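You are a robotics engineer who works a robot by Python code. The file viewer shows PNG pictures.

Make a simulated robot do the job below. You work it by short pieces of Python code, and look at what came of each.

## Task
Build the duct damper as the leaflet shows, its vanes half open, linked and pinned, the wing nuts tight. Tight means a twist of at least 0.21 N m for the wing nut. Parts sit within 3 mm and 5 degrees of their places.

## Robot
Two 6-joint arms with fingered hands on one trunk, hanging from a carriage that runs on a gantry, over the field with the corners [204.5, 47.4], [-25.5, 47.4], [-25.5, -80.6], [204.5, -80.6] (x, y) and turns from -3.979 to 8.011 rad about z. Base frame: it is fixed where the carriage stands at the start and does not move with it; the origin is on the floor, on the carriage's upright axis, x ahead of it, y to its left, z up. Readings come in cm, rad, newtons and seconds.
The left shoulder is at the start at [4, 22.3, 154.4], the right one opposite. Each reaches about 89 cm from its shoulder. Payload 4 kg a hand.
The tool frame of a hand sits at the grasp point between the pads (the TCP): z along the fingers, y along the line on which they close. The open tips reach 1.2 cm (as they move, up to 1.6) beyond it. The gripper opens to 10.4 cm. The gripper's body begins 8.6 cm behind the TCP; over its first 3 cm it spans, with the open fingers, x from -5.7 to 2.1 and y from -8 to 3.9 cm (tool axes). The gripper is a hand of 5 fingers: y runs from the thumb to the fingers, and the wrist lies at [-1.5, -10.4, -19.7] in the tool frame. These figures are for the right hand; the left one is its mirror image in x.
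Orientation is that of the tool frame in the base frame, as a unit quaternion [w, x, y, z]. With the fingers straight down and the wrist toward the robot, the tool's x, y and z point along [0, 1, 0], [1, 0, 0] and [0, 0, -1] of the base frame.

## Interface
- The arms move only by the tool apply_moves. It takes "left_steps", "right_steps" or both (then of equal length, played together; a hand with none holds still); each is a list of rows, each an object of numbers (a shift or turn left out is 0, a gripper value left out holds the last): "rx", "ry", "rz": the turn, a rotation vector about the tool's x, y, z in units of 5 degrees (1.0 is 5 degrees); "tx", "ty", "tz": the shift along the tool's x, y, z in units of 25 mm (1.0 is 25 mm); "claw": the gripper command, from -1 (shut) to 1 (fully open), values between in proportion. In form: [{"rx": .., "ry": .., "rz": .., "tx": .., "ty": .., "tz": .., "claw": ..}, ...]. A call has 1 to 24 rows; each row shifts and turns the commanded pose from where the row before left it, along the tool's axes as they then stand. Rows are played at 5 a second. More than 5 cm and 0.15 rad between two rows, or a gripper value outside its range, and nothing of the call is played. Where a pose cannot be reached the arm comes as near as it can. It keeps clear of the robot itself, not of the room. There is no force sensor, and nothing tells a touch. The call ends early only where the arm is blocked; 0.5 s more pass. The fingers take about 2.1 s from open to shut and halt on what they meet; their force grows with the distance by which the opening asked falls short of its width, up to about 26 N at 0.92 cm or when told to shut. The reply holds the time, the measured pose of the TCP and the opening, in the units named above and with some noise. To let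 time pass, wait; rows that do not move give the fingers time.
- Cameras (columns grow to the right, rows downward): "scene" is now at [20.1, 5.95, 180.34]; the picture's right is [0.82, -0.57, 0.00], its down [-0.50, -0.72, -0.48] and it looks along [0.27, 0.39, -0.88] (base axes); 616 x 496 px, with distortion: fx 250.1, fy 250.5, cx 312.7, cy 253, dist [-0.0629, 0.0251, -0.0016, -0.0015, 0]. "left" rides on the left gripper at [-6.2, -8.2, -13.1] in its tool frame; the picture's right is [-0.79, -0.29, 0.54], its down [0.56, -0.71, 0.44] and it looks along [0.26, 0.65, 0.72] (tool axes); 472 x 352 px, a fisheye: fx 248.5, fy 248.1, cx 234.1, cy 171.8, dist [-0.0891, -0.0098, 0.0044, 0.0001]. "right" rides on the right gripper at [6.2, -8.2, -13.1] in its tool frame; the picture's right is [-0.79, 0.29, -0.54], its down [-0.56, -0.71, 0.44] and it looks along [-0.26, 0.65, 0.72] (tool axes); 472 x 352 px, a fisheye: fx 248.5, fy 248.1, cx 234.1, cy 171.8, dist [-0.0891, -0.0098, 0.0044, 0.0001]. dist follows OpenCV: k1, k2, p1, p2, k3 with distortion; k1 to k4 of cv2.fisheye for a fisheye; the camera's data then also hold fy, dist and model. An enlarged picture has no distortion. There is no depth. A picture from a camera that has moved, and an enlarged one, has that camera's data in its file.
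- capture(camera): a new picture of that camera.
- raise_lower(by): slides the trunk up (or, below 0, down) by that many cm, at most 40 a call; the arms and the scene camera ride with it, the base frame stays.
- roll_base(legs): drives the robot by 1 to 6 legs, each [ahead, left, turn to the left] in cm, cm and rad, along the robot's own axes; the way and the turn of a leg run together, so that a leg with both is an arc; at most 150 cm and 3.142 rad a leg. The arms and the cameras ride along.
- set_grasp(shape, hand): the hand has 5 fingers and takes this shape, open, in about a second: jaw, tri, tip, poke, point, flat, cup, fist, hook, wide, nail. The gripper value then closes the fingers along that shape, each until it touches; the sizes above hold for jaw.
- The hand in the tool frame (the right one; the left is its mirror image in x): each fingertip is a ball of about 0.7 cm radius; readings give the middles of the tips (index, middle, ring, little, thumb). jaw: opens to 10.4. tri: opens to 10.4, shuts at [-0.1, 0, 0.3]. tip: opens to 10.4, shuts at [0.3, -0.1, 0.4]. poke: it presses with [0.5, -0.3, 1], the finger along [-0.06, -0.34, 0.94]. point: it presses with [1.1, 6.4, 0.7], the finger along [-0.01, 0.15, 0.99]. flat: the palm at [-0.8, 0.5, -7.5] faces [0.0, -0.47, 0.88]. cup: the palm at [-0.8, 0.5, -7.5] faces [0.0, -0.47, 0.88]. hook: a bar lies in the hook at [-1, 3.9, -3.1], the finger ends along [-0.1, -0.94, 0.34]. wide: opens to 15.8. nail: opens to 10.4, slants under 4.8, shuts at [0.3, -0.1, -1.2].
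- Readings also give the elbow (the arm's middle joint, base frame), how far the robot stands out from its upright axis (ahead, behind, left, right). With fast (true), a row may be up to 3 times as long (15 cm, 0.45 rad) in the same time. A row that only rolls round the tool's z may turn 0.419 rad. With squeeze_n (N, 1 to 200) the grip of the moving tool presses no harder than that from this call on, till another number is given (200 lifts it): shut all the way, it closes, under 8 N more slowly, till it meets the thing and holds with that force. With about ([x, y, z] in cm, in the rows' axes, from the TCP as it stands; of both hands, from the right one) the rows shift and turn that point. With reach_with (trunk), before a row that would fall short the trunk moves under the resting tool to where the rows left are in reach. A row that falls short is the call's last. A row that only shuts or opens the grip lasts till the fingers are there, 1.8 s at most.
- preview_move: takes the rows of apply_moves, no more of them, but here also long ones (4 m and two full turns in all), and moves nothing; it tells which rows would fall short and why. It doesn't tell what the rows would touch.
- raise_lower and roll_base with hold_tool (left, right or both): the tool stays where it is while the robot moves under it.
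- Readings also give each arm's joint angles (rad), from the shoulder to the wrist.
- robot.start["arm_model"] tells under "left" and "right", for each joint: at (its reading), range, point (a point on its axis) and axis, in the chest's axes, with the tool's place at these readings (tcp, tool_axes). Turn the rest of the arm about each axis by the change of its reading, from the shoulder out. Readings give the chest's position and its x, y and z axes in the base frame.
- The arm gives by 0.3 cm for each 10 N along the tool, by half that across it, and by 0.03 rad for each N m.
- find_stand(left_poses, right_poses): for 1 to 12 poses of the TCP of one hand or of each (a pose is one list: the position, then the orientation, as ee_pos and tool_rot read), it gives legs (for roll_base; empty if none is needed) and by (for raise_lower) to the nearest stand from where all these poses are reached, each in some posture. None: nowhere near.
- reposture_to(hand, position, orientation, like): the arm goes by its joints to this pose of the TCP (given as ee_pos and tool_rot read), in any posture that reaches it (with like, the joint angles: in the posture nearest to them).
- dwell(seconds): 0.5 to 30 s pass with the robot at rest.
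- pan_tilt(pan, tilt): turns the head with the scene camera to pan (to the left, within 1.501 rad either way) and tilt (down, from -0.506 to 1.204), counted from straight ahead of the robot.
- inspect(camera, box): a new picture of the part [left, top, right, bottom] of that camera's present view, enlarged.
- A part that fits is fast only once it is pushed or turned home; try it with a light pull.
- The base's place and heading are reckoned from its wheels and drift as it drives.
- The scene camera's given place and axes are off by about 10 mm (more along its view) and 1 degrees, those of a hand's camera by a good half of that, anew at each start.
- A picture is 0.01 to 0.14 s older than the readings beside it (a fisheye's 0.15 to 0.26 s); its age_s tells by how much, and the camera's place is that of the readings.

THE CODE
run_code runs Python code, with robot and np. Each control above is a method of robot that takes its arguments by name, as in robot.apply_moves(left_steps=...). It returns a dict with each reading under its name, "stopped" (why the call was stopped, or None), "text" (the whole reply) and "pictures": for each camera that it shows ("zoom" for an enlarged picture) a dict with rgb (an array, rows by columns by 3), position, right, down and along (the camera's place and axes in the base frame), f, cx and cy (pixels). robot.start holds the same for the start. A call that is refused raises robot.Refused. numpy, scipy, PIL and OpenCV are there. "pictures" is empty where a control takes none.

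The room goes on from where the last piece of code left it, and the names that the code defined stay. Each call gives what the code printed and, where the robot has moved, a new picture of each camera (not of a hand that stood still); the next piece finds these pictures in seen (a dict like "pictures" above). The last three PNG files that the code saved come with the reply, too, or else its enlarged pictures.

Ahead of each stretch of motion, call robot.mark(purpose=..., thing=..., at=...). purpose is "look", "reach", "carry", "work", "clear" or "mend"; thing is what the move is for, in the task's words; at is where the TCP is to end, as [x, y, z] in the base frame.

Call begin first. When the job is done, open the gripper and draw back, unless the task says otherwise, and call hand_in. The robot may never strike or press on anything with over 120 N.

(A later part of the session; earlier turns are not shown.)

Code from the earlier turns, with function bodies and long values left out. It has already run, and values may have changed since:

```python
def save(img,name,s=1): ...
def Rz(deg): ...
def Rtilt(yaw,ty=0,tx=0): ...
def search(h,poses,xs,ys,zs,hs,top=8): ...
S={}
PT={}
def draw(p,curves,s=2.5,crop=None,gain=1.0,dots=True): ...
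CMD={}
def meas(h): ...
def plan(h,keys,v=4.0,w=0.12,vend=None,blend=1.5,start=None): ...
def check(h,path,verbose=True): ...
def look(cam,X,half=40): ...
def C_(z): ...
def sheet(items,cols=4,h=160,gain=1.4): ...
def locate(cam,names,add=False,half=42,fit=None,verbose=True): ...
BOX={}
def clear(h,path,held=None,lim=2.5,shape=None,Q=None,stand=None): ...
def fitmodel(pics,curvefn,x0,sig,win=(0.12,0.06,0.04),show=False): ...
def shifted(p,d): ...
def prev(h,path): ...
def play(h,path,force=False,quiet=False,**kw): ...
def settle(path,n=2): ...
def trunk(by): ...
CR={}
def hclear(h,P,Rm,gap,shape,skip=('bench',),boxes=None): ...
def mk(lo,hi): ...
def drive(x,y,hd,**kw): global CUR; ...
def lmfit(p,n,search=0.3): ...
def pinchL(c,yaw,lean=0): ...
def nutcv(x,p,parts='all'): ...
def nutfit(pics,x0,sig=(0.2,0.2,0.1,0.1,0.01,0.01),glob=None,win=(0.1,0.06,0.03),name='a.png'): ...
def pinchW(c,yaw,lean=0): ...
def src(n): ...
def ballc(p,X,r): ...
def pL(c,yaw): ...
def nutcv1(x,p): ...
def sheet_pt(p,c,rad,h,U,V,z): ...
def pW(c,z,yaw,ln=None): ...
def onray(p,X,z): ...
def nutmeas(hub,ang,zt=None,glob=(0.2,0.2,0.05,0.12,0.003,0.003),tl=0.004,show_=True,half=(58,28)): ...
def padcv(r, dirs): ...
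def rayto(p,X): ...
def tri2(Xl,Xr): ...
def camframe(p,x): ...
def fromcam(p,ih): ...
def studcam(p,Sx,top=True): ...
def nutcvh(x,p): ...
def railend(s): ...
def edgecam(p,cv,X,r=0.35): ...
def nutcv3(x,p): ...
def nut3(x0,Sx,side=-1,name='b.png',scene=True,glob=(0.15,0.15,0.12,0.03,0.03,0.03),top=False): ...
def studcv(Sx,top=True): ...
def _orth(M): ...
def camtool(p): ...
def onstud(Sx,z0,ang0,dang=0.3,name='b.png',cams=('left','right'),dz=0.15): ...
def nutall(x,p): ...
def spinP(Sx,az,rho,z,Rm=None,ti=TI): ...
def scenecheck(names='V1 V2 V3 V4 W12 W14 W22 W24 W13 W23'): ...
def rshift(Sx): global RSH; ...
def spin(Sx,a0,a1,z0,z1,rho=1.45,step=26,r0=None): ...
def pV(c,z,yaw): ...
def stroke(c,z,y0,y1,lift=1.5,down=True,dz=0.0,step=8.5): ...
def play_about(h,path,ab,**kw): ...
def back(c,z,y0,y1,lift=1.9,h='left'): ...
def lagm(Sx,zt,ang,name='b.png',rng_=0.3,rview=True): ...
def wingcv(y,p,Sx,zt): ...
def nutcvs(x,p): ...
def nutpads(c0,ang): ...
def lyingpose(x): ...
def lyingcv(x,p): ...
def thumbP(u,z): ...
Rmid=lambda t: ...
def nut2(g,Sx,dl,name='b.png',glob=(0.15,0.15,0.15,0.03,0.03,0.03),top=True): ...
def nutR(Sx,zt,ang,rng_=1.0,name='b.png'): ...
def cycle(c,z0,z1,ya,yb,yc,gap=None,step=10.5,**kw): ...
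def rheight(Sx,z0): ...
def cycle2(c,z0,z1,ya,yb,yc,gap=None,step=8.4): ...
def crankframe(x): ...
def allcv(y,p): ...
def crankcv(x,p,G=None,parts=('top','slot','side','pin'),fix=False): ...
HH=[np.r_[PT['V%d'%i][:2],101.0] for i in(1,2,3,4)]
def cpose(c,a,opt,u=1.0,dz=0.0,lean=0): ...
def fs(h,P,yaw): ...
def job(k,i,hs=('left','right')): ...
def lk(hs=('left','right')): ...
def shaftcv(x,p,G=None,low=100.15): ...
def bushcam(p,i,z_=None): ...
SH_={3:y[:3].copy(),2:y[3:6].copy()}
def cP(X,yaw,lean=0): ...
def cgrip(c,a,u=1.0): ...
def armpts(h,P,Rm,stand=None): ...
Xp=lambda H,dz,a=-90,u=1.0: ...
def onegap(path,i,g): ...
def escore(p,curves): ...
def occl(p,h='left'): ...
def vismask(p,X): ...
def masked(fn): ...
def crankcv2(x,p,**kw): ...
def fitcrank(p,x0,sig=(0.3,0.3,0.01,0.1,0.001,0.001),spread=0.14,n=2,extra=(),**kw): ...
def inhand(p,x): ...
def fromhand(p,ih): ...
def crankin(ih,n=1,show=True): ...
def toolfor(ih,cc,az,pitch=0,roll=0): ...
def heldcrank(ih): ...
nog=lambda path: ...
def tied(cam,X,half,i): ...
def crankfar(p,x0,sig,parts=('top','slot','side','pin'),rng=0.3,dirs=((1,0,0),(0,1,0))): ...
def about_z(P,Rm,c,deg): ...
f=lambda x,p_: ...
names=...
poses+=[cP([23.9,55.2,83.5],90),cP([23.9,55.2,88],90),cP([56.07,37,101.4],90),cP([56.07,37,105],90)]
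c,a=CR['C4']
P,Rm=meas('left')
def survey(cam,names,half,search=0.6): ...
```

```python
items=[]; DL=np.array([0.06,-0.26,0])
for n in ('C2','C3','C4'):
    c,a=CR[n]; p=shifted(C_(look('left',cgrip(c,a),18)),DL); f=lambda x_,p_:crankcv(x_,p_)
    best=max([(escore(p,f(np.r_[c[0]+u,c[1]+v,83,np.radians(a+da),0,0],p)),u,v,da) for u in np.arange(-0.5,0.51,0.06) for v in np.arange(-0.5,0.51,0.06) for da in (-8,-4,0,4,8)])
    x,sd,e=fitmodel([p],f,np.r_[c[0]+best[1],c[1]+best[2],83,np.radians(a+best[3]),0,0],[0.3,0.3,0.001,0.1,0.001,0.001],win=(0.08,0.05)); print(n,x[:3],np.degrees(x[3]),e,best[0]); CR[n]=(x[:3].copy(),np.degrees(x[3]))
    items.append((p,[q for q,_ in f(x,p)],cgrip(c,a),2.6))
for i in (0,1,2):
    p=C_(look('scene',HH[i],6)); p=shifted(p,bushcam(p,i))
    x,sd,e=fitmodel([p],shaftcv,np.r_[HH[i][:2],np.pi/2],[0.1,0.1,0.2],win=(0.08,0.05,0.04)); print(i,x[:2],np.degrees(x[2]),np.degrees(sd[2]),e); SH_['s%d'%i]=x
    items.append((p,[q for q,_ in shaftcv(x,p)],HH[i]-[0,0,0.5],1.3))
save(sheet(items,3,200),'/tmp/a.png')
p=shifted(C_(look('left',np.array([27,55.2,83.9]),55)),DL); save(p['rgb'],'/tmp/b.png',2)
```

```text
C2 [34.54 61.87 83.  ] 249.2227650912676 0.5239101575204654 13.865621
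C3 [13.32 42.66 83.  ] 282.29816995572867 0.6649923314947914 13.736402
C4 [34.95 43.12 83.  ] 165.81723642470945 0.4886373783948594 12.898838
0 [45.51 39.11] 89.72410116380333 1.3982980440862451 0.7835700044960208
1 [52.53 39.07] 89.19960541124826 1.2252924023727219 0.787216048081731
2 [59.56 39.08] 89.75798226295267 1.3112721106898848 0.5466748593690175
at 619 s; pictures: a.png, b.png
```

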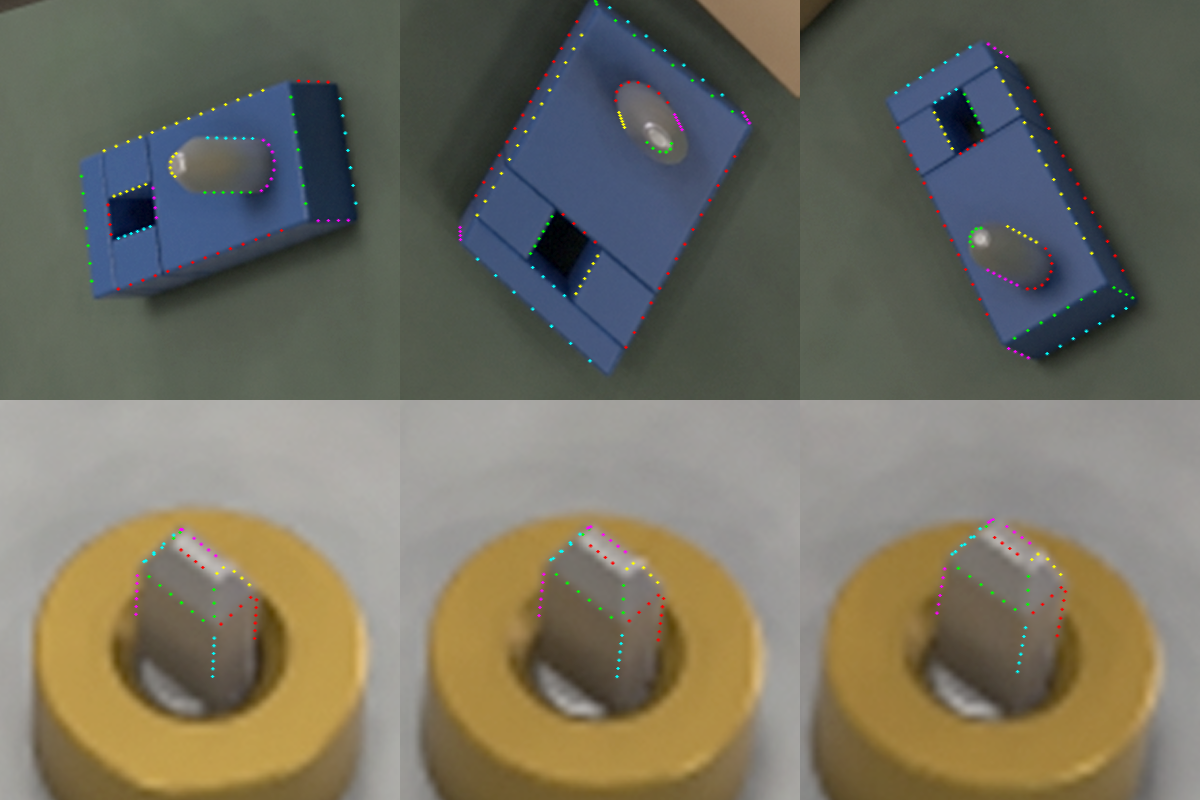

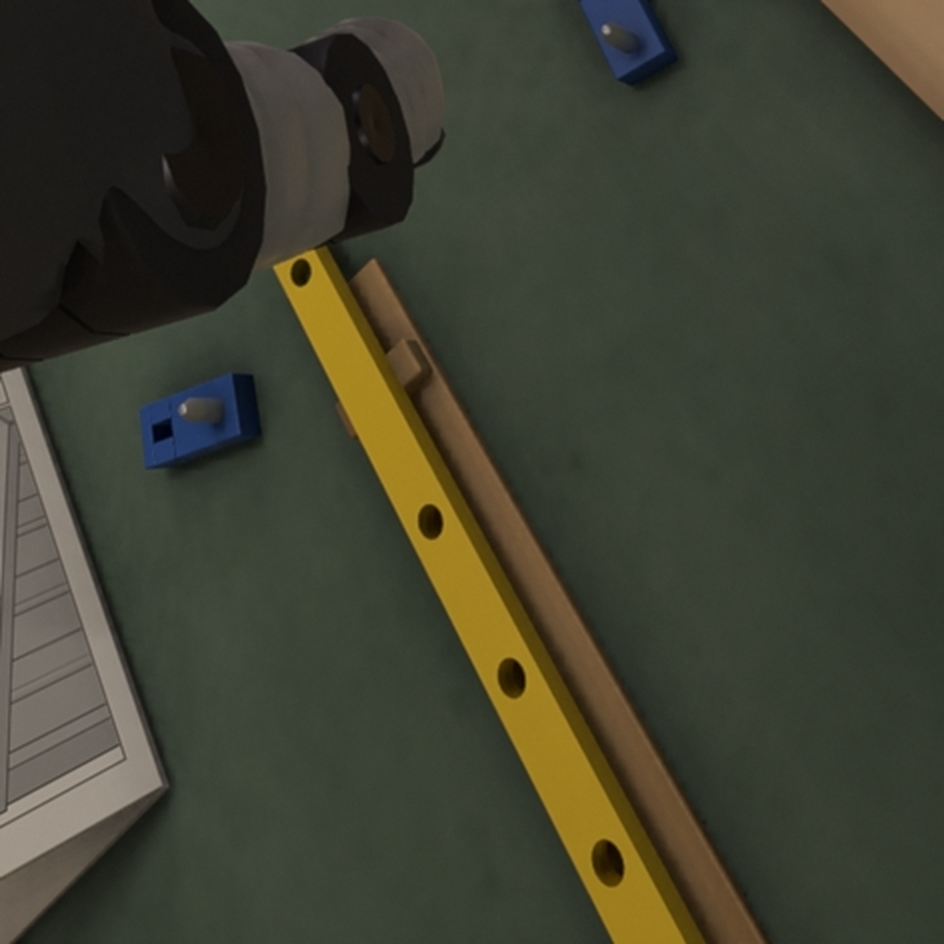

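```python
trunk(-9)
TX=-1.2; IHN=(np.array([1.15,-0.05,0.26]),None)
def pickpose(c,a,lean=0,u=1.0,dyaw=0,top=0.26):
    Rm=Rtilt(a+90+dyaw,lean,TX); X=np.array([c[0]+u*np.cos(np.radians(a)),c[1]+u*np.sin(np.radians(a)),c[2]]); return X-Rm@np.array([0.15,-0.03,top]),Rm
c,a=CR['C2']; P,Rm=pickpose(c,a); OFF=meas('left')[0]-CMD['left'][0]+DL; print(OFF); P=P-OFF
keys=[((31,53,91.5),Rtilt(-18,0,TX),None),(P+[-0.3,-0.8,3.8],Rm,None,3),(P+[0,0,1.6],Rm,None,1.5)]
path=nog(settle(plan('left',keys,v=4.0,w=0.135),1))
check('left',path); clear('left',path+[(P,Rm,None)],lim=2.5); print(prev('left',path))
```

```text
None chest [-12.61   5.03 144.01] [array([-0.15,  0.21,  0.  ]), array([0.18, 0.06, 0.27])]
[-0.09 -0.05  0.  ]
rows 10 err 0.01 margins [0.36 1.04 0.5  1.27 1.32 1.99] min|q6| 0.36 max dq [0.13 0.05 0.18 0.33 0.09 0.36] end q [-0.08  0.87  1.02  1.59 -0.69 -1.02]
clear {'fingers-bench': (0.2, 10), 'thumb-bench': (0.2, 10), 'fingers-link': (2.2, 10)}
['every row is in reach']
at 621 s; pictures: scene, right, left
```

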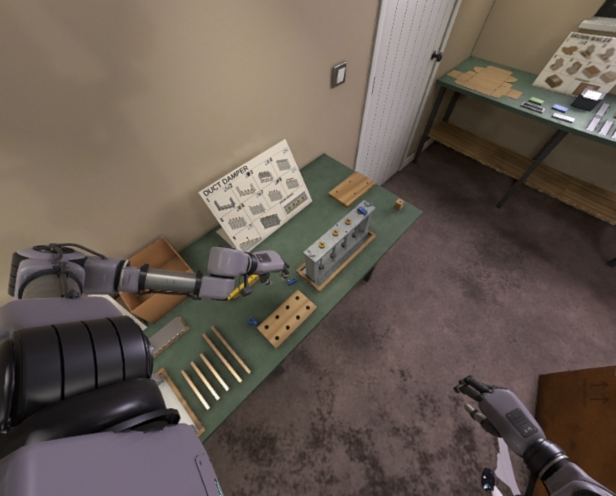

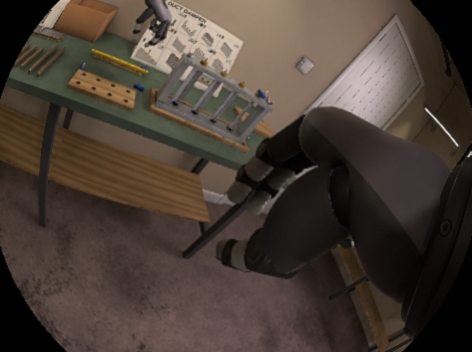

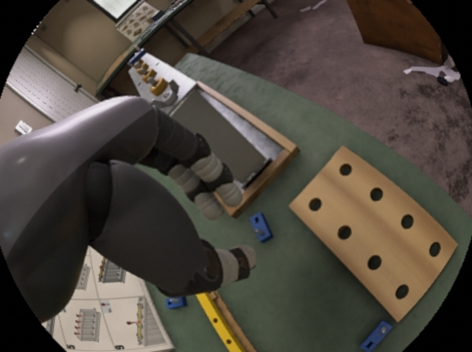

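```python
keys=[((31,53,91.5),Rtilt(-18,0,TX),None,2.8),(P+[-0.3,-0.8,3.8],Rm,None,2.8),(P+[0,0,1.3],Rm,None,1.4)]
path=nog(settle(plan('left',keys,w=0.135),1)); play('left',path)
def seecrank(c,a,n=3):
    p=C_(look('left',cgrip(c,a),42)); x,sd,e=fitcrank(p,np.r_[c,np.radians(a),0,0],sig=(0.3,0.3,0.05,0.1,0.003,0.003),n=n); Pt,Rt=camtool(p)
    g=Rt.T@(x[:3]+np.array([np.cos(x[3]),np.sin(x[3]),0])-Pt); print('crank',x[:3],np.degrees(x[3]).round(1),round(e,2),'top at u=1 in tool',g,'tool yaw',np.degrees(np.arctan2(Rt[1,1],Rt[0,1])).round(1),'camtool-cmd',Pt-CMD['left'][0],S['left_fingertips'][4])
    save(draw(p,p['cv'],1.5,gain=1.4),'/tmp/a.png'); return x,g,Rt,p
x,g,Rt,p=seecrank(c,a)
```

```text
left t 624.0 P [34.2  60.75 84.55] dP [-0.04 -0.08 -0.01] dR [-0.16  0.16 -0.67] gap 2.76 chest z 144.01
crank [34.55 61.85 83.2 ] 249.6 0.54 top at u=1 in tool [ 0.11 -0.11  1.47] tool yaw -21.5 camtool-cmd [-0.   -0.04  0.12] [0.04, -2.06, 0.31]
at 624 s; pictures: scene, left, a.png
```

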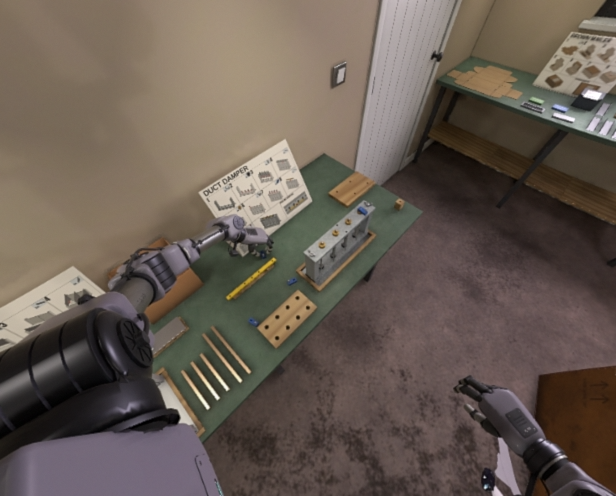

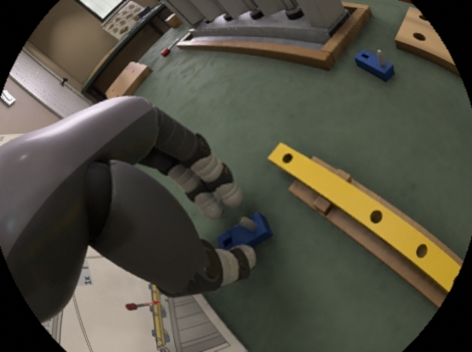

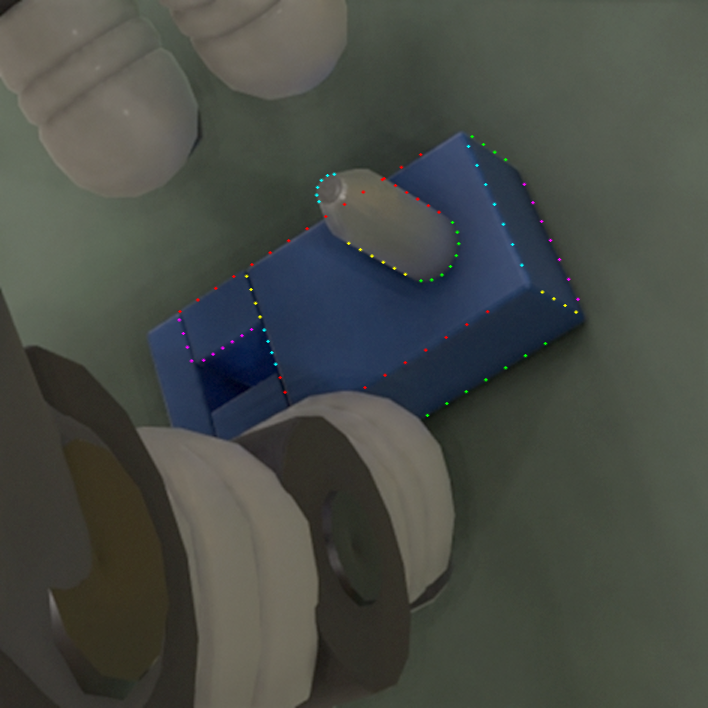

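```python
def descend(x,g,Rt,top=0.27,dz=None):
    P0,R0=CMD['left']; d=Rt@(g-[0.15,-0.03,top])
    if dz is not None: d[2]=dz
    ty=np.degrees(np.arctan2(Rt[1,1],Rt[0,1])); da=((np.degrees(x[3])+90-ty)+180)%360-180; R1=Rz(np.clip(da,-2,2))@R0; P=P0+d
    n=max(2,int(np.ceil(-d[2]/0.5))); path=[(P+[0,0,-d[2]*(1-(k+1)/n)**1.5],R1,None) for k in range(n)]+[(P,R1,None)]
    play('left',path); print(S['left_fingertips'])
descend(x,g,Rt,dz=-1.23)
x,g,Rt,p=seecrank(x[:3],np.degrees(x[3]),n=2)
if 0.15<g[2]<0.36 and abs(g[1])<0.3:
    P0,R0=CMD['left']; play('left',[(P0,R0,0.0),(P0,R0,None),(P0,R0,None)],squeeze_n=10)
    IH,x,p=crankin(inhand(p,x),n=3)
```

```text
left t 625.1 P [34.11 60.66 83.27] dP [-0.06 -0.14 -0.06] dR [-0.26  0.09 -0.77] gap 2.77 chest z 144.01
[[-0.67, 2.03, 0.45], [0.99, 2.13, 0.36], [2.66, -0.63, -5.58], [4.2, -0.92, -6.23], [0.04, -2.06, 0.31]]
crank [34.49 62.04 83.1 ] 249.5 0.52 top at u=1 in tool [ 0.18 -0.22  0.21] tool yaw -20.5 camtool-cmd [ 0.1   0.06 -0.01] [0.04, -2.06, 0.31]
left t 626.9 P [34.09 60.66 83.24] dP [-0.08 -0.14 -0.09] dR [-0.26  0.09 -0.77] gap 1.28 chest z 144.01
crank [34.54 62.06 83.09] [-108.46    0.01   -0.78] sd [0.02 0.01 0.02] [0.27 0.14 0.22] 0.61 in hand [ 1.22 -0.15  0.19] tips in crank [[1.98, 1.34, -0.13], [0.23, 1.24, -0.24], [1.13, -1.44, -0.12]]
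at 627 s; pictures: scene, left, a.png
```

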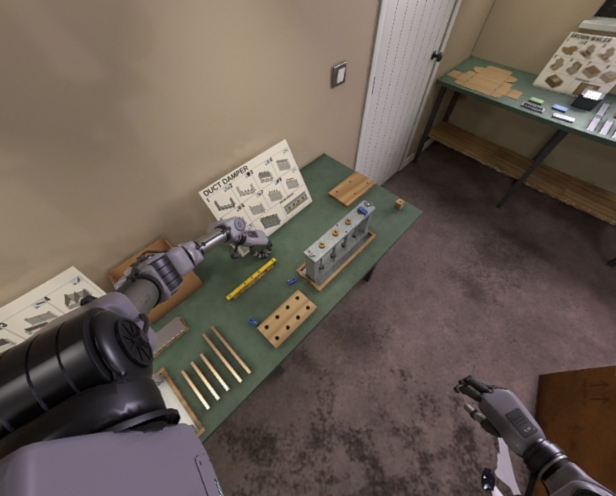

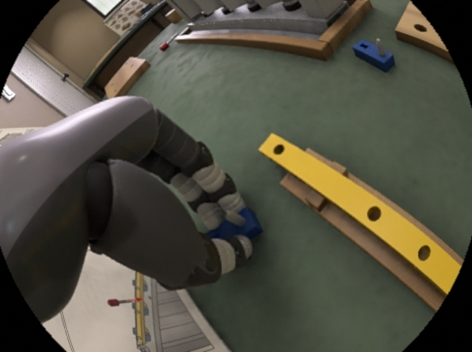

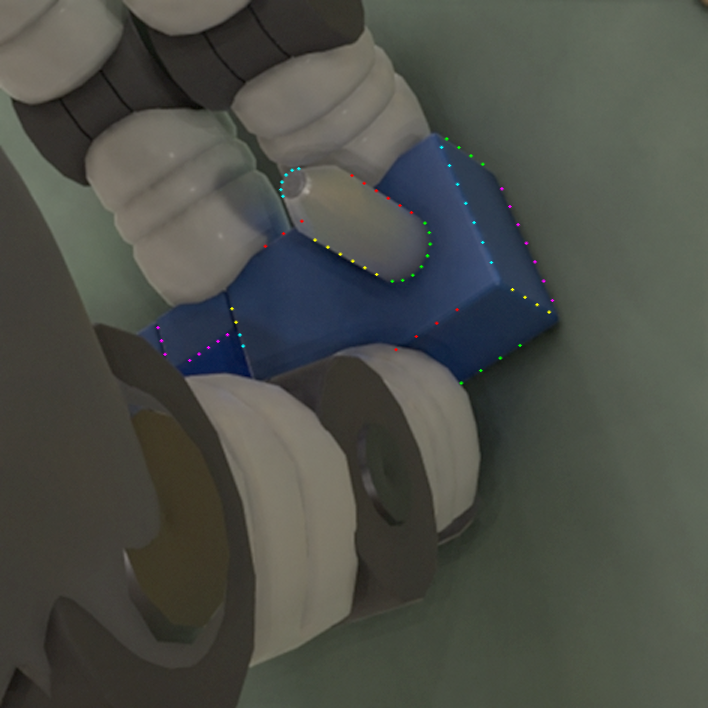

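```python
LK=[]
for X in ([33,55.2,83.7],[25.5,55.2,83.7]):
    q=C_(look('left',np.array(X),60)); LK.append(q)
LKd=np.array([34.54,61.87,83.0])-x[:3]
save(np.hstack([q['rgb'] for q in LK]),'/tmp/b.png',1.5)
robot.mark(purpose='carry',thing='crank 2',at=[59.6,37.9,101.2])
P0,R0=CMD['left']; OFFD=np.array([-0.05,0,0.05])
P,Rm=toolfor(IH,[59.56,39.09,103.0],-90+0.6); P=P-OFFD
keys=[(P0+[0,0,1.5],R0,None,0.8),(P0+[0.5,-0.6,5],R0,None,2.5),((44,51,99),Rtilt(-10,0,TX),None,3.5),((55,43,104.5),Rm,None,3.5),(P+[-0.5,0.5,0.9],Rm,None,3),(P,Rm,None,1)]
path=nog(settle(plan('left',keys,v=4.0,w=0.135),1))
check('left',path); clear('left',[(p,r,1.3) for p,r,g in path],held=heldcrank(IH),lim=2.5); print(prev('left',path))
```

```text
rows 18 err 0.01 margins [0.93 0.52 0.93 1.28 0.84 1.96] min|q6| 0.61 max dq [0.11 0.09 0.12 0.16 0.1  0.22] end q [ 0.58  0.35  1.18  0.28 -1.1   0.03]
clear {'fingers-bench': (0.7, 0), 'fingers-link': (2.4, 0), 'thumb-bench': (0.7, 0), 'held-bench': (0.1, 0), 'fingers-shaft3': (1.3, 17), 'thumb-shaft3': (1.1, 16), 'held-shaft3': (0.3, 17), 'held-bush3': (1.5, 16), 'thumb-bush3': (2.1, 17), 'fingers-bush3': (2.1, 16)}
['every row is in reach']
at 627 s; pictures: scene, b.png
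```

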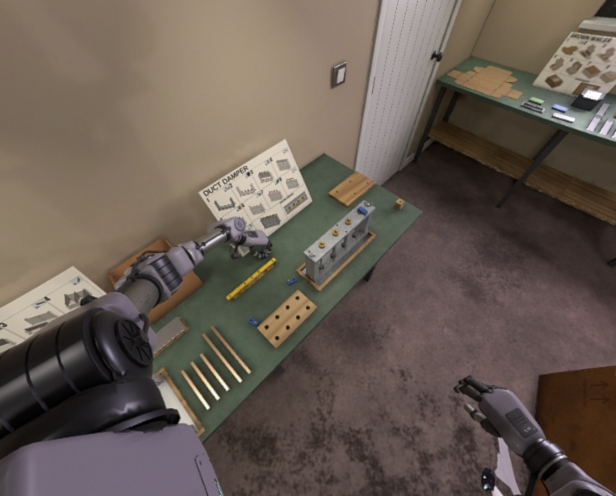

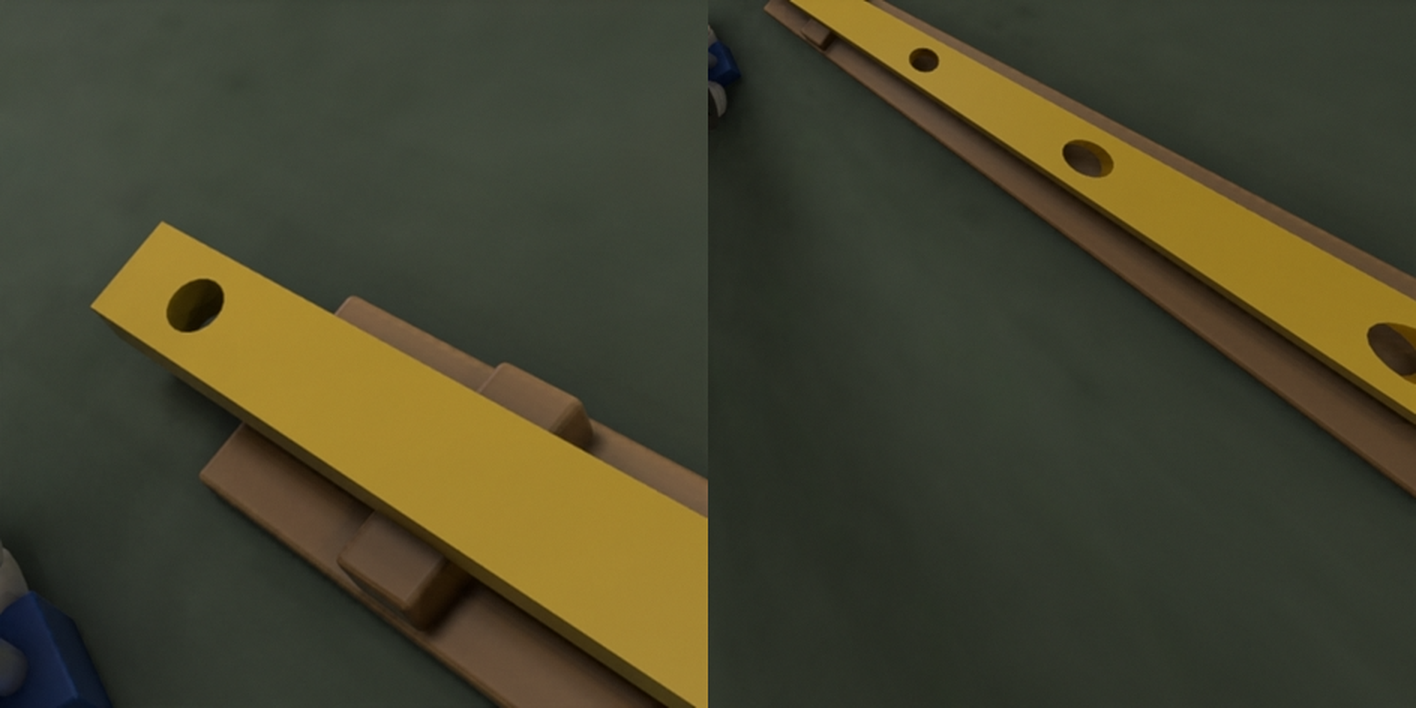

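```python
play('left',path)
def hovercheck(i,names,ih):
    ih,x,p=crankin(ih,n=1)
    dl,items=locate('left',names); xt=x.copy(); xt[:3]+=dl; print('true crank (left cam)',xt[:3])
    pr=tied('right',HH[i]+[0,-0.5,0.5],11,i)
    xr,sd,e,cv=crankfar(pr,xt,[0.3,0.001,0.3,0.01,0.03,0.03],dirs=((1,0,0),(0,0,1))); print('right',xr[:3],np.degrees(xr[3:]),e)
    xs,sd,e=fitmodel([pr],shaftcv,np.r_[HH[i][:2],np.pi/2],[0.2,0.001,0.01],win=(0.1,0.05)); print('shaft in right',xs)
    save(draw(pr,cv+[q for q,_ in shaftcv(xs,pr)],1.5,gain=1.3),'/tmp/b.png')
    z=look('scene',HH[i],10); save(z['rgb'],'/tmp/c.png',1.3)
    return ih,xt,xr
IH,xt,xr=hovercheck(2,'V2 V1 UMF',IH)
```

```text
left t 630.7 P [ 59.65  37.91 102.89] dP [-0.07  0.04 -0.26] dR [ 0.    0.36 -0.36] gap 1.21 chest z 144.01
crank [ 59.56  39.22 102.86] [-89.77  -0.73  -0.29] sd [0.02 0.01 0.03] [0.22 0.2  0.24] 0.61 in hand [ 1.26 -0.18  0.21] tips in crank [[1.82, 1.26, -0.23], [0.27, 1.27, -0.23], [1.16, -1.41, -0.12]]
poor V1 0.027 0.6833333333333333
poor UMF 0.051 0.7666666666666667
locate left [-0.2  -0.01 -0.01] sd [0.02 0.05 0.09] res {'V2': 0.007}
true crank (left cam) [ 59.36  39.21 102.85]
right tie [-0.02  0.   -0.03]
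right [ 59.44  39.21 103.  ] [-90.14   1.11   1.81] 0.6640978788756955
shaft in right [59.6  39.09  1.53]
at 631 s; pictures: scene, left, a.png, b.png, c.png
```

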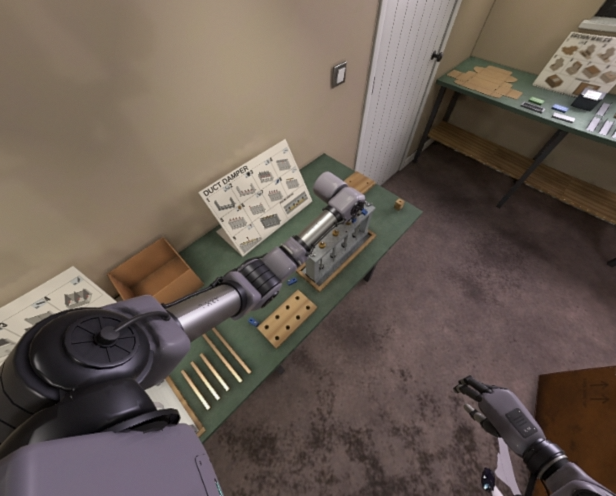

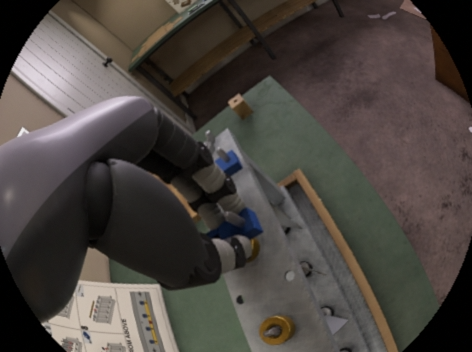

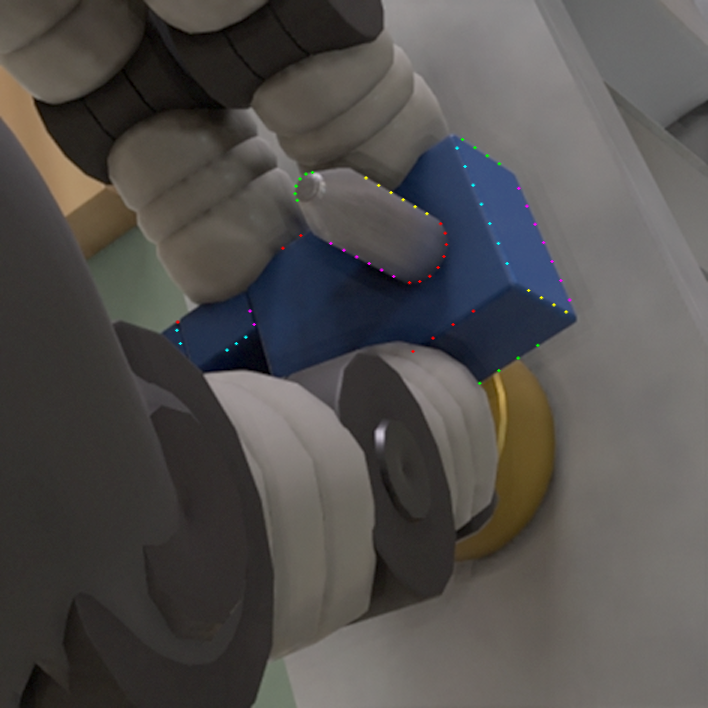

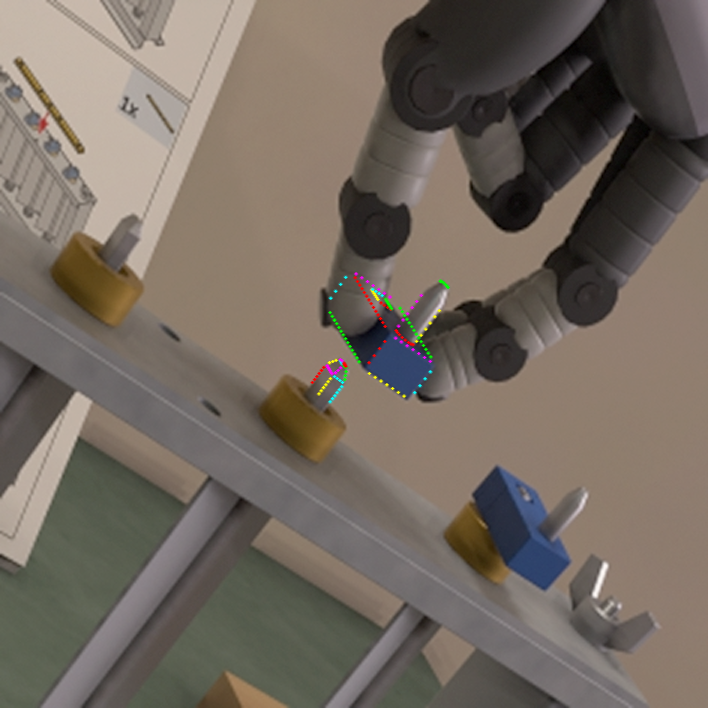

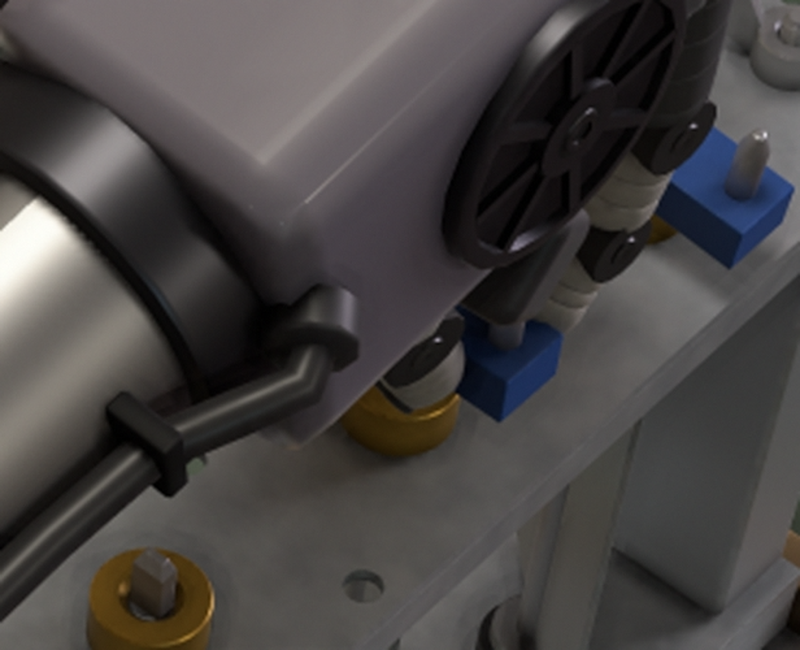

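```python
P0,R0=CMD['left']; P=P0+[0.19,-0.09,0]
play('left',[(P+[0,0,-d],R0,None) for d in (0.3,0.65,0.95,1.25,1.25)])
IH,xt,xr=hovercheck(2,'V2 UMF UMB',IH)
```

```text
left t 631.9 P [ 59.75  37.63 101.85] dP [-0.16 -0.15 -0.05] dR [ 0.    0.36 -0.36] gap 1.21 chest z 144.01
crank [ 59.83  39.04 101.52] [-89.84  -1.09  -0.81] sd [0.02 0.01 0.03] [0.26 0.18 0.25] 0.62 in hand [ 1.29 -0.13  0.32] tips in crank [[1.85, 1.2, -0.12], [0.3, 1.21, -0.11], [1.2, -1.47, -0.03]]
locate left [-0.3  -0.37  0.55] sd [0.02 0.03 0.06] res {'V2': 0.084, 'UMF': 0.17, 'UMB': 0.11}
true crank (left cam) [ 59.54  38.67 102.07]
right tie [-0.06  0.   -0.03]
right [ 59.33  38.67 101.75] [-89.05  -0.5   -0.61] 0.9156094839705247
shaft in right [59.6  39.09  1.57]
at 632 s; pictures: scene, left, a.png, b.png, c.png
```

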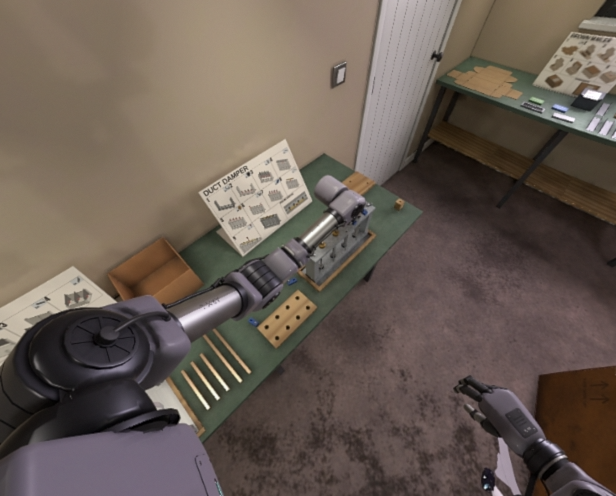

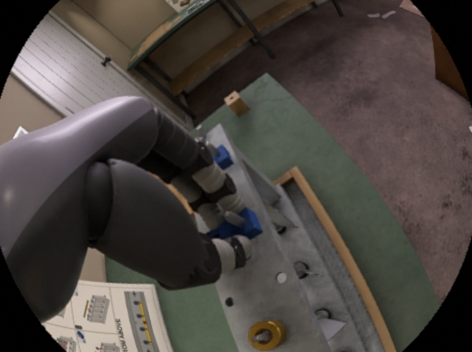

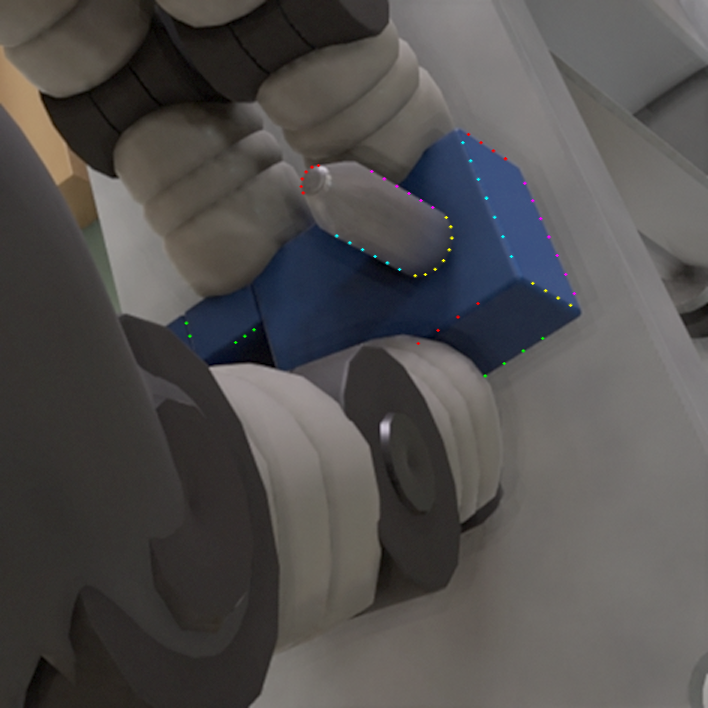

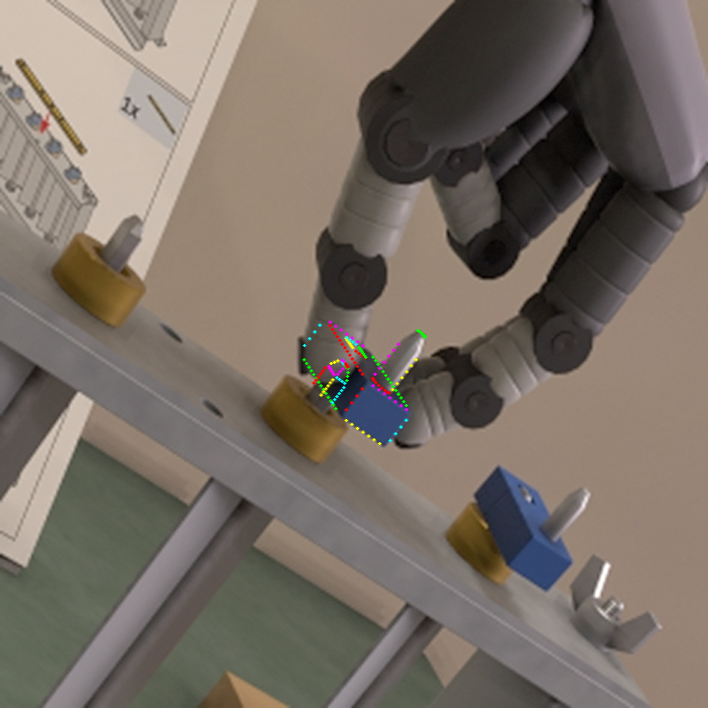

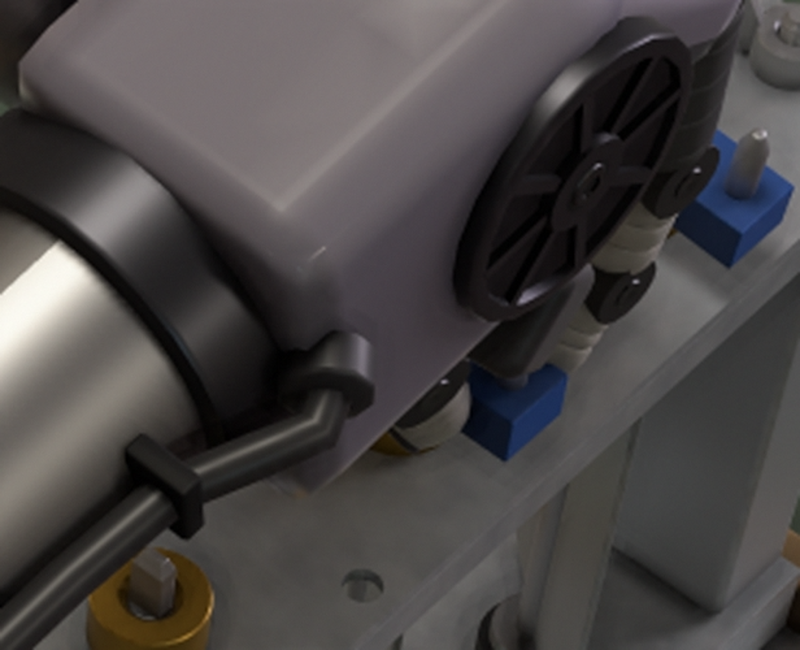

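```python
robot.mark(purpose='work',thing='crank 2',at=[59.8,37.7,101.1])
P0,R0=CMD['left']
play('left',[(P0+[0,0,-d],R0,None) for d in (0.3,0.55,0.72,0.82,0.82)])
IH,x,p=crankin(IH,n=1); dl,_=locate('left','V2'); print(x[:3]+dl)
pr=tied('right',HH[1]+[3.5,-0.5,0],13,1)
xr,sd,e,cv=crankfar(pr,np.r_[59.56,39.09,101.05,-np.pi/2,0,0],[0.3,0.001,0.3,0.01,0.03,0.03],dirs=((1,0,0),(0,0,1))); print('right',xr[:3],np.degrees(xr[3:]),e)
save(draw(pr,cv,2,gain=1.3),'/tmp/b.png')
```

```text
left t 633.1 P [ 59.83  37.7  101.25] dP [-0.08 -0.08  0.17] dR [ 0.    0.2  -0.44] gap 1.21 chest z 144.01
crank [ 59.77  39.01 101.02] [-89.68   0.16  -0.35] sd [0.02 0.01 0.03] [0.21 0.18 0.28] 0.66 in hand [ 1.24 -0.19  0.15] tips in crank [[1.81, 1.27, -0.25], [0.26, 1.28, -0.27], [1.15, -1.4, -0.16]]
locate left [-0.2   0.05  0.02] sd [0.02 0.05 0.09] res {'V2': 0.007}
[ 59.57  39.06 101.04]
right tie [-0.04  0.   -0.04]
right [ 59.67  39.09 101.  ] [-89.72   0.5    0.22] 0.6302100365207872
at 633 s; pictures: scene, left, a.png, b.png
```

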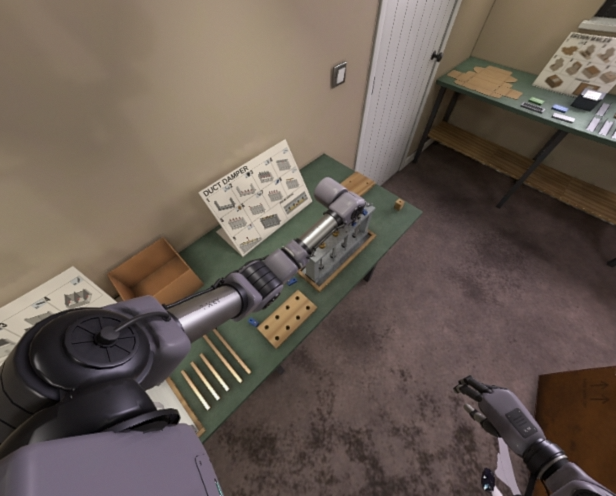

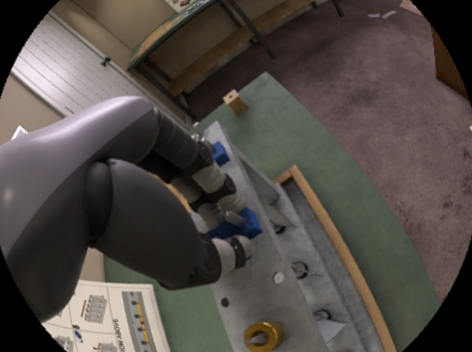

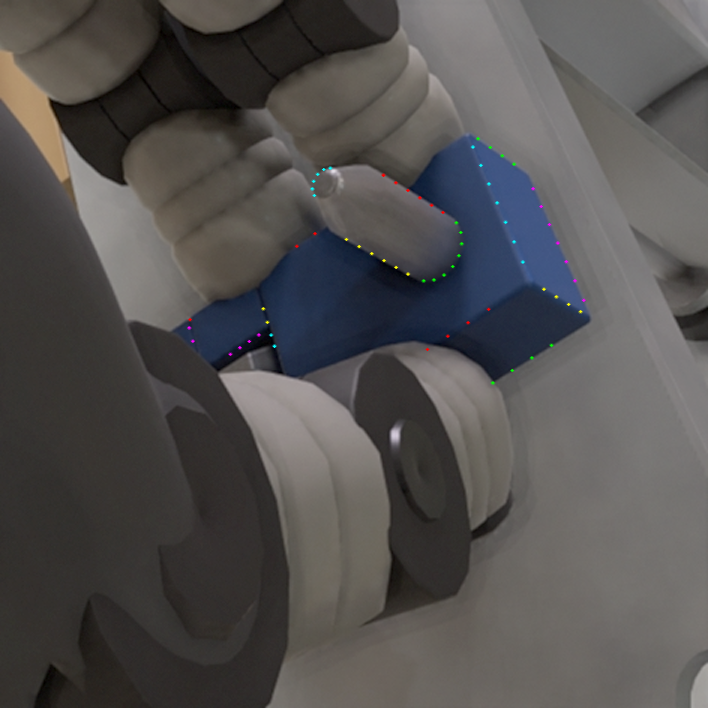

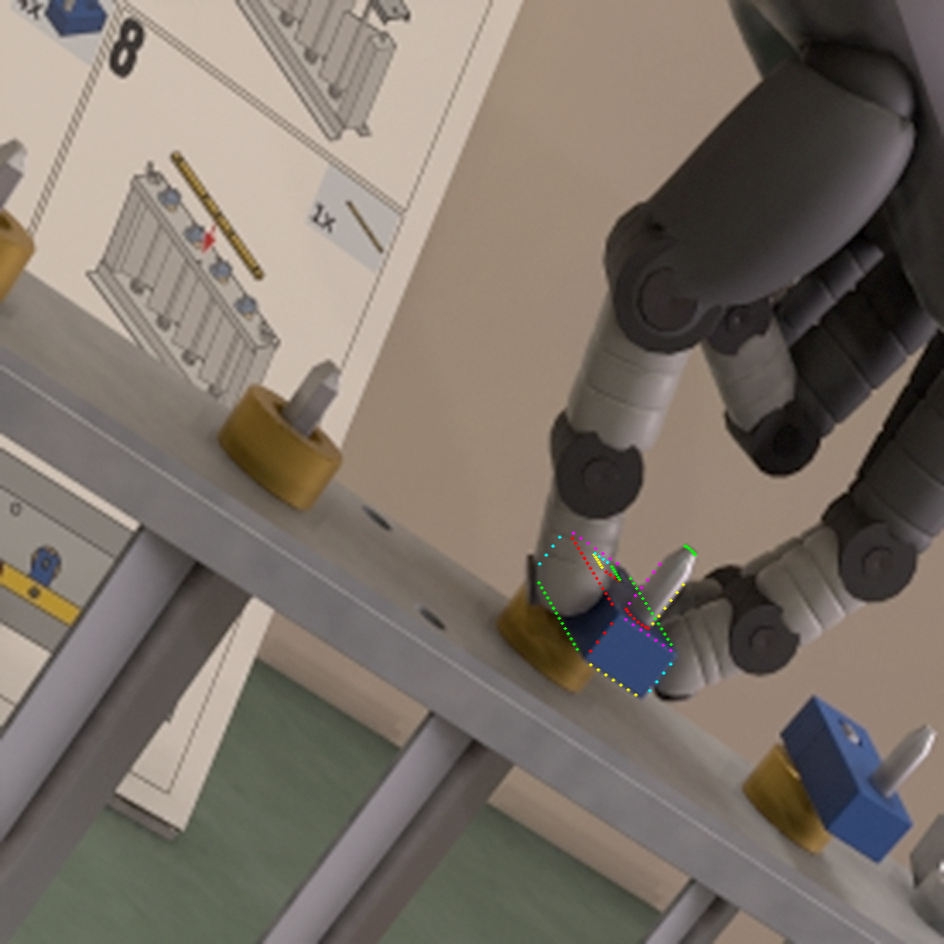

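```python
BOX['crank3']=mk([58.7,36.2,99.9],[60.4,39.9,101.2]); BOX['cpin3']=mk([59.2,36.5,101],[59.9,37.3,102.7])
P0,R0=CMD['left']
rel=[(P0+[0,0,0.15],R0,None),(P0+[0,0,0.15],R0,2.7),(P0+[0,0,0.9],R0,None)]
c,a=CR['C3']; P,Rm=pickpose(c,a); P=P-[-0.1,-0.05,0.05]
keys=[(P0+[0,0,3.3],R0,None,1.5),((50,40,105.5),R0,None),((36,42,103),Rtilt(3,0,TX),None),((21,42.5,93),Rtilt(9,0,TX),None),(P+[0.5,0,3.8],Rm,None,3.2),(P+[0,0,1.3],Rm,None,1.4)]
path=nog(settle(plan('left',keys,v=4.2,w=0.135,start=(rel[-1][0],R0)),1))
check('left',rel+path); clear('left',[(p,r,2.7) for p,r,g in path]+[(P,Rm,2.7)],lim=2.5); print(prev('left',rel+path))
z=look('scene',np.array([10,44,83.]),40); save(z['rgb'],'/tmp/c.png',1.5)
```

```text
rows 22 err 0.02 margins [0.27 0.5  0.38 2.44 0.76 1.9 ] min|q6| 0.47 max dq [0.19 0.12 0.19 0.12 0.1  0.18] end q [-0.85  0.39  1.82 -0.43 -0.47  1.1 ]
clear {'fingers-shaft3': (1.7, 0), 'fingers-bush3': (2.1, 0), 'fingers-crank3': (1.2, 0), 'fingers-cpin3': (1.1, 2), 'thumb-shaft3': (1.1, 0), 'thumb-bush3': (1.7, 0), 'thumb-crank3': (0.6, 0), 'thumb-cpin3': (0.6, 0), 'fingers-shaft1': (2.4, 5), 'fingers-nutL': (1.5, 7), 'thumb-nutL': (2.3, 6), 'fingers-bench': (0.2, 19), 'fingers-board8': (1.1, 19), 'thumb-bench': (0.2, 19), 'thumb-board8': (1.3, 19)}
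['every row is in reach']
at 633 s; pictures: scene, c.png
```

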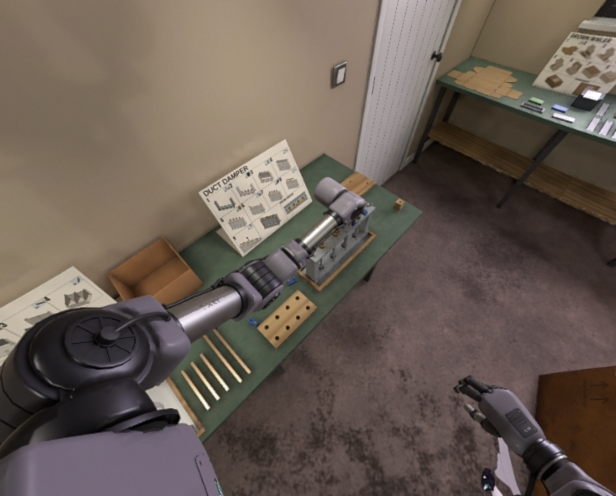

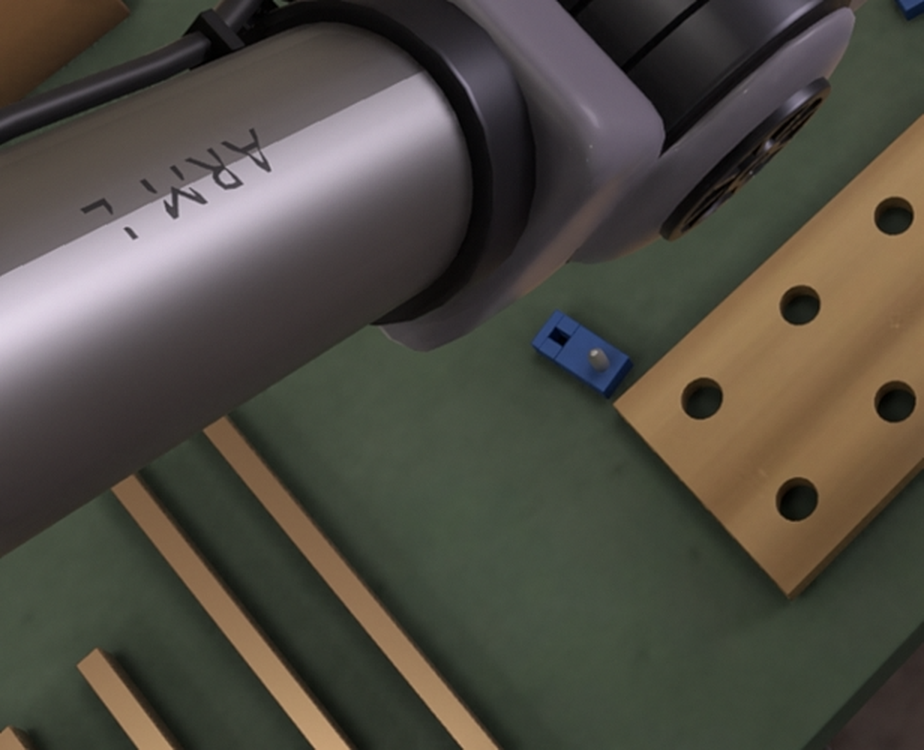

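```python
def release(thing,up=3.2,gap=2.7):
    P0,R0=CMD['left']; robot.mark(purpose='clear',thing=thing,at=[float(v) for v in P0+[0,0,up]])
    play('left',[(P0+[0,0,0.15],R0,None),(P0+[0,0,0.15],R0,gap),(P0+[0,0,0.9],R0,None),(P0+[0,0,2.1],R0,None),(P0+[0,0,up],R0,None)])
release('crank 2')
pl=C_(look('left',HH[2]+[0,-1,-0.2],36)); dl,items=locate('left','V2'); pl=shifted(pl,dl)
xl,sd,e=fitcrank(pl,np.r_[59.56,39.06,101.1,-np.pi/2,0.06,0],sig=(0.3,0.3,0.1,0.1,0.08,0.08),n=1); print('crank 2 at rest',xl[:3],np.degrees(xl[3:]),e)
save(draw(pl,pl['cv'],1.5,gain=1.4),'/tmp/b.png')
robot.mark(purpose='reach',thing='crank 3',at=[float(v) for v in P])
R0=CMD['left'][1]
keys=[((51,40,106),R0,None),((36,42,104.3),Rtilt(3,0,TX),None),((21,42.5,93),Rtilt(9,0,TX),None),(P+[0.5,0,3.8],Rm,None,3.2),(P+[0,0,1.3],Rm,None,1.4)]
path=nog(settle(plan('left',keys,v=4.2,w=0.135),1)); clear('left',path,lim=2.0); play('left',path)
x,g,Rt,p=seecrank(c,a)
```

```text
left t 635.3 P [ 59.82  37.63 104.28] dP [-0.09 -0.15  0.  ] dR [-0.08  0.28 -0.36] gap 2.85 chest z 144.01
locate left [-0.37 -0.07 -0.04] sd [0.02 0.04 0.09] res {'V2': 0.014}
crank 2 at rest [ 59.58  38.9  101.28] [-90.25   1.35  -0.05] 0.676244365814462
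clear {'fingers-cpin3': (0.9, 0), 'fingers-board8': (1.3, 15), 'thumb-board8': (1.5, 15), 'fingers-bench': (1.5, 15), 'thumb-bench': (1.5, 16)}
left t 639.1 P [13.48 41.83 84.8 ] dP [-0.21  0.24  0.29] dR [-0.22  0.12 -0.6 ] gap 2.85 chest z 144.01
crank [13.25 42.84 83.05] 282.1 0.54 top at u=1 in tool [-0.1  -0.07  1.73] tool yaw 11.7 camtool-cmd [-0.21  0.38  0.28] [0.03, -2.23, 0.36]
at 639 s; pictures: scene, left, b.png, a.png
```

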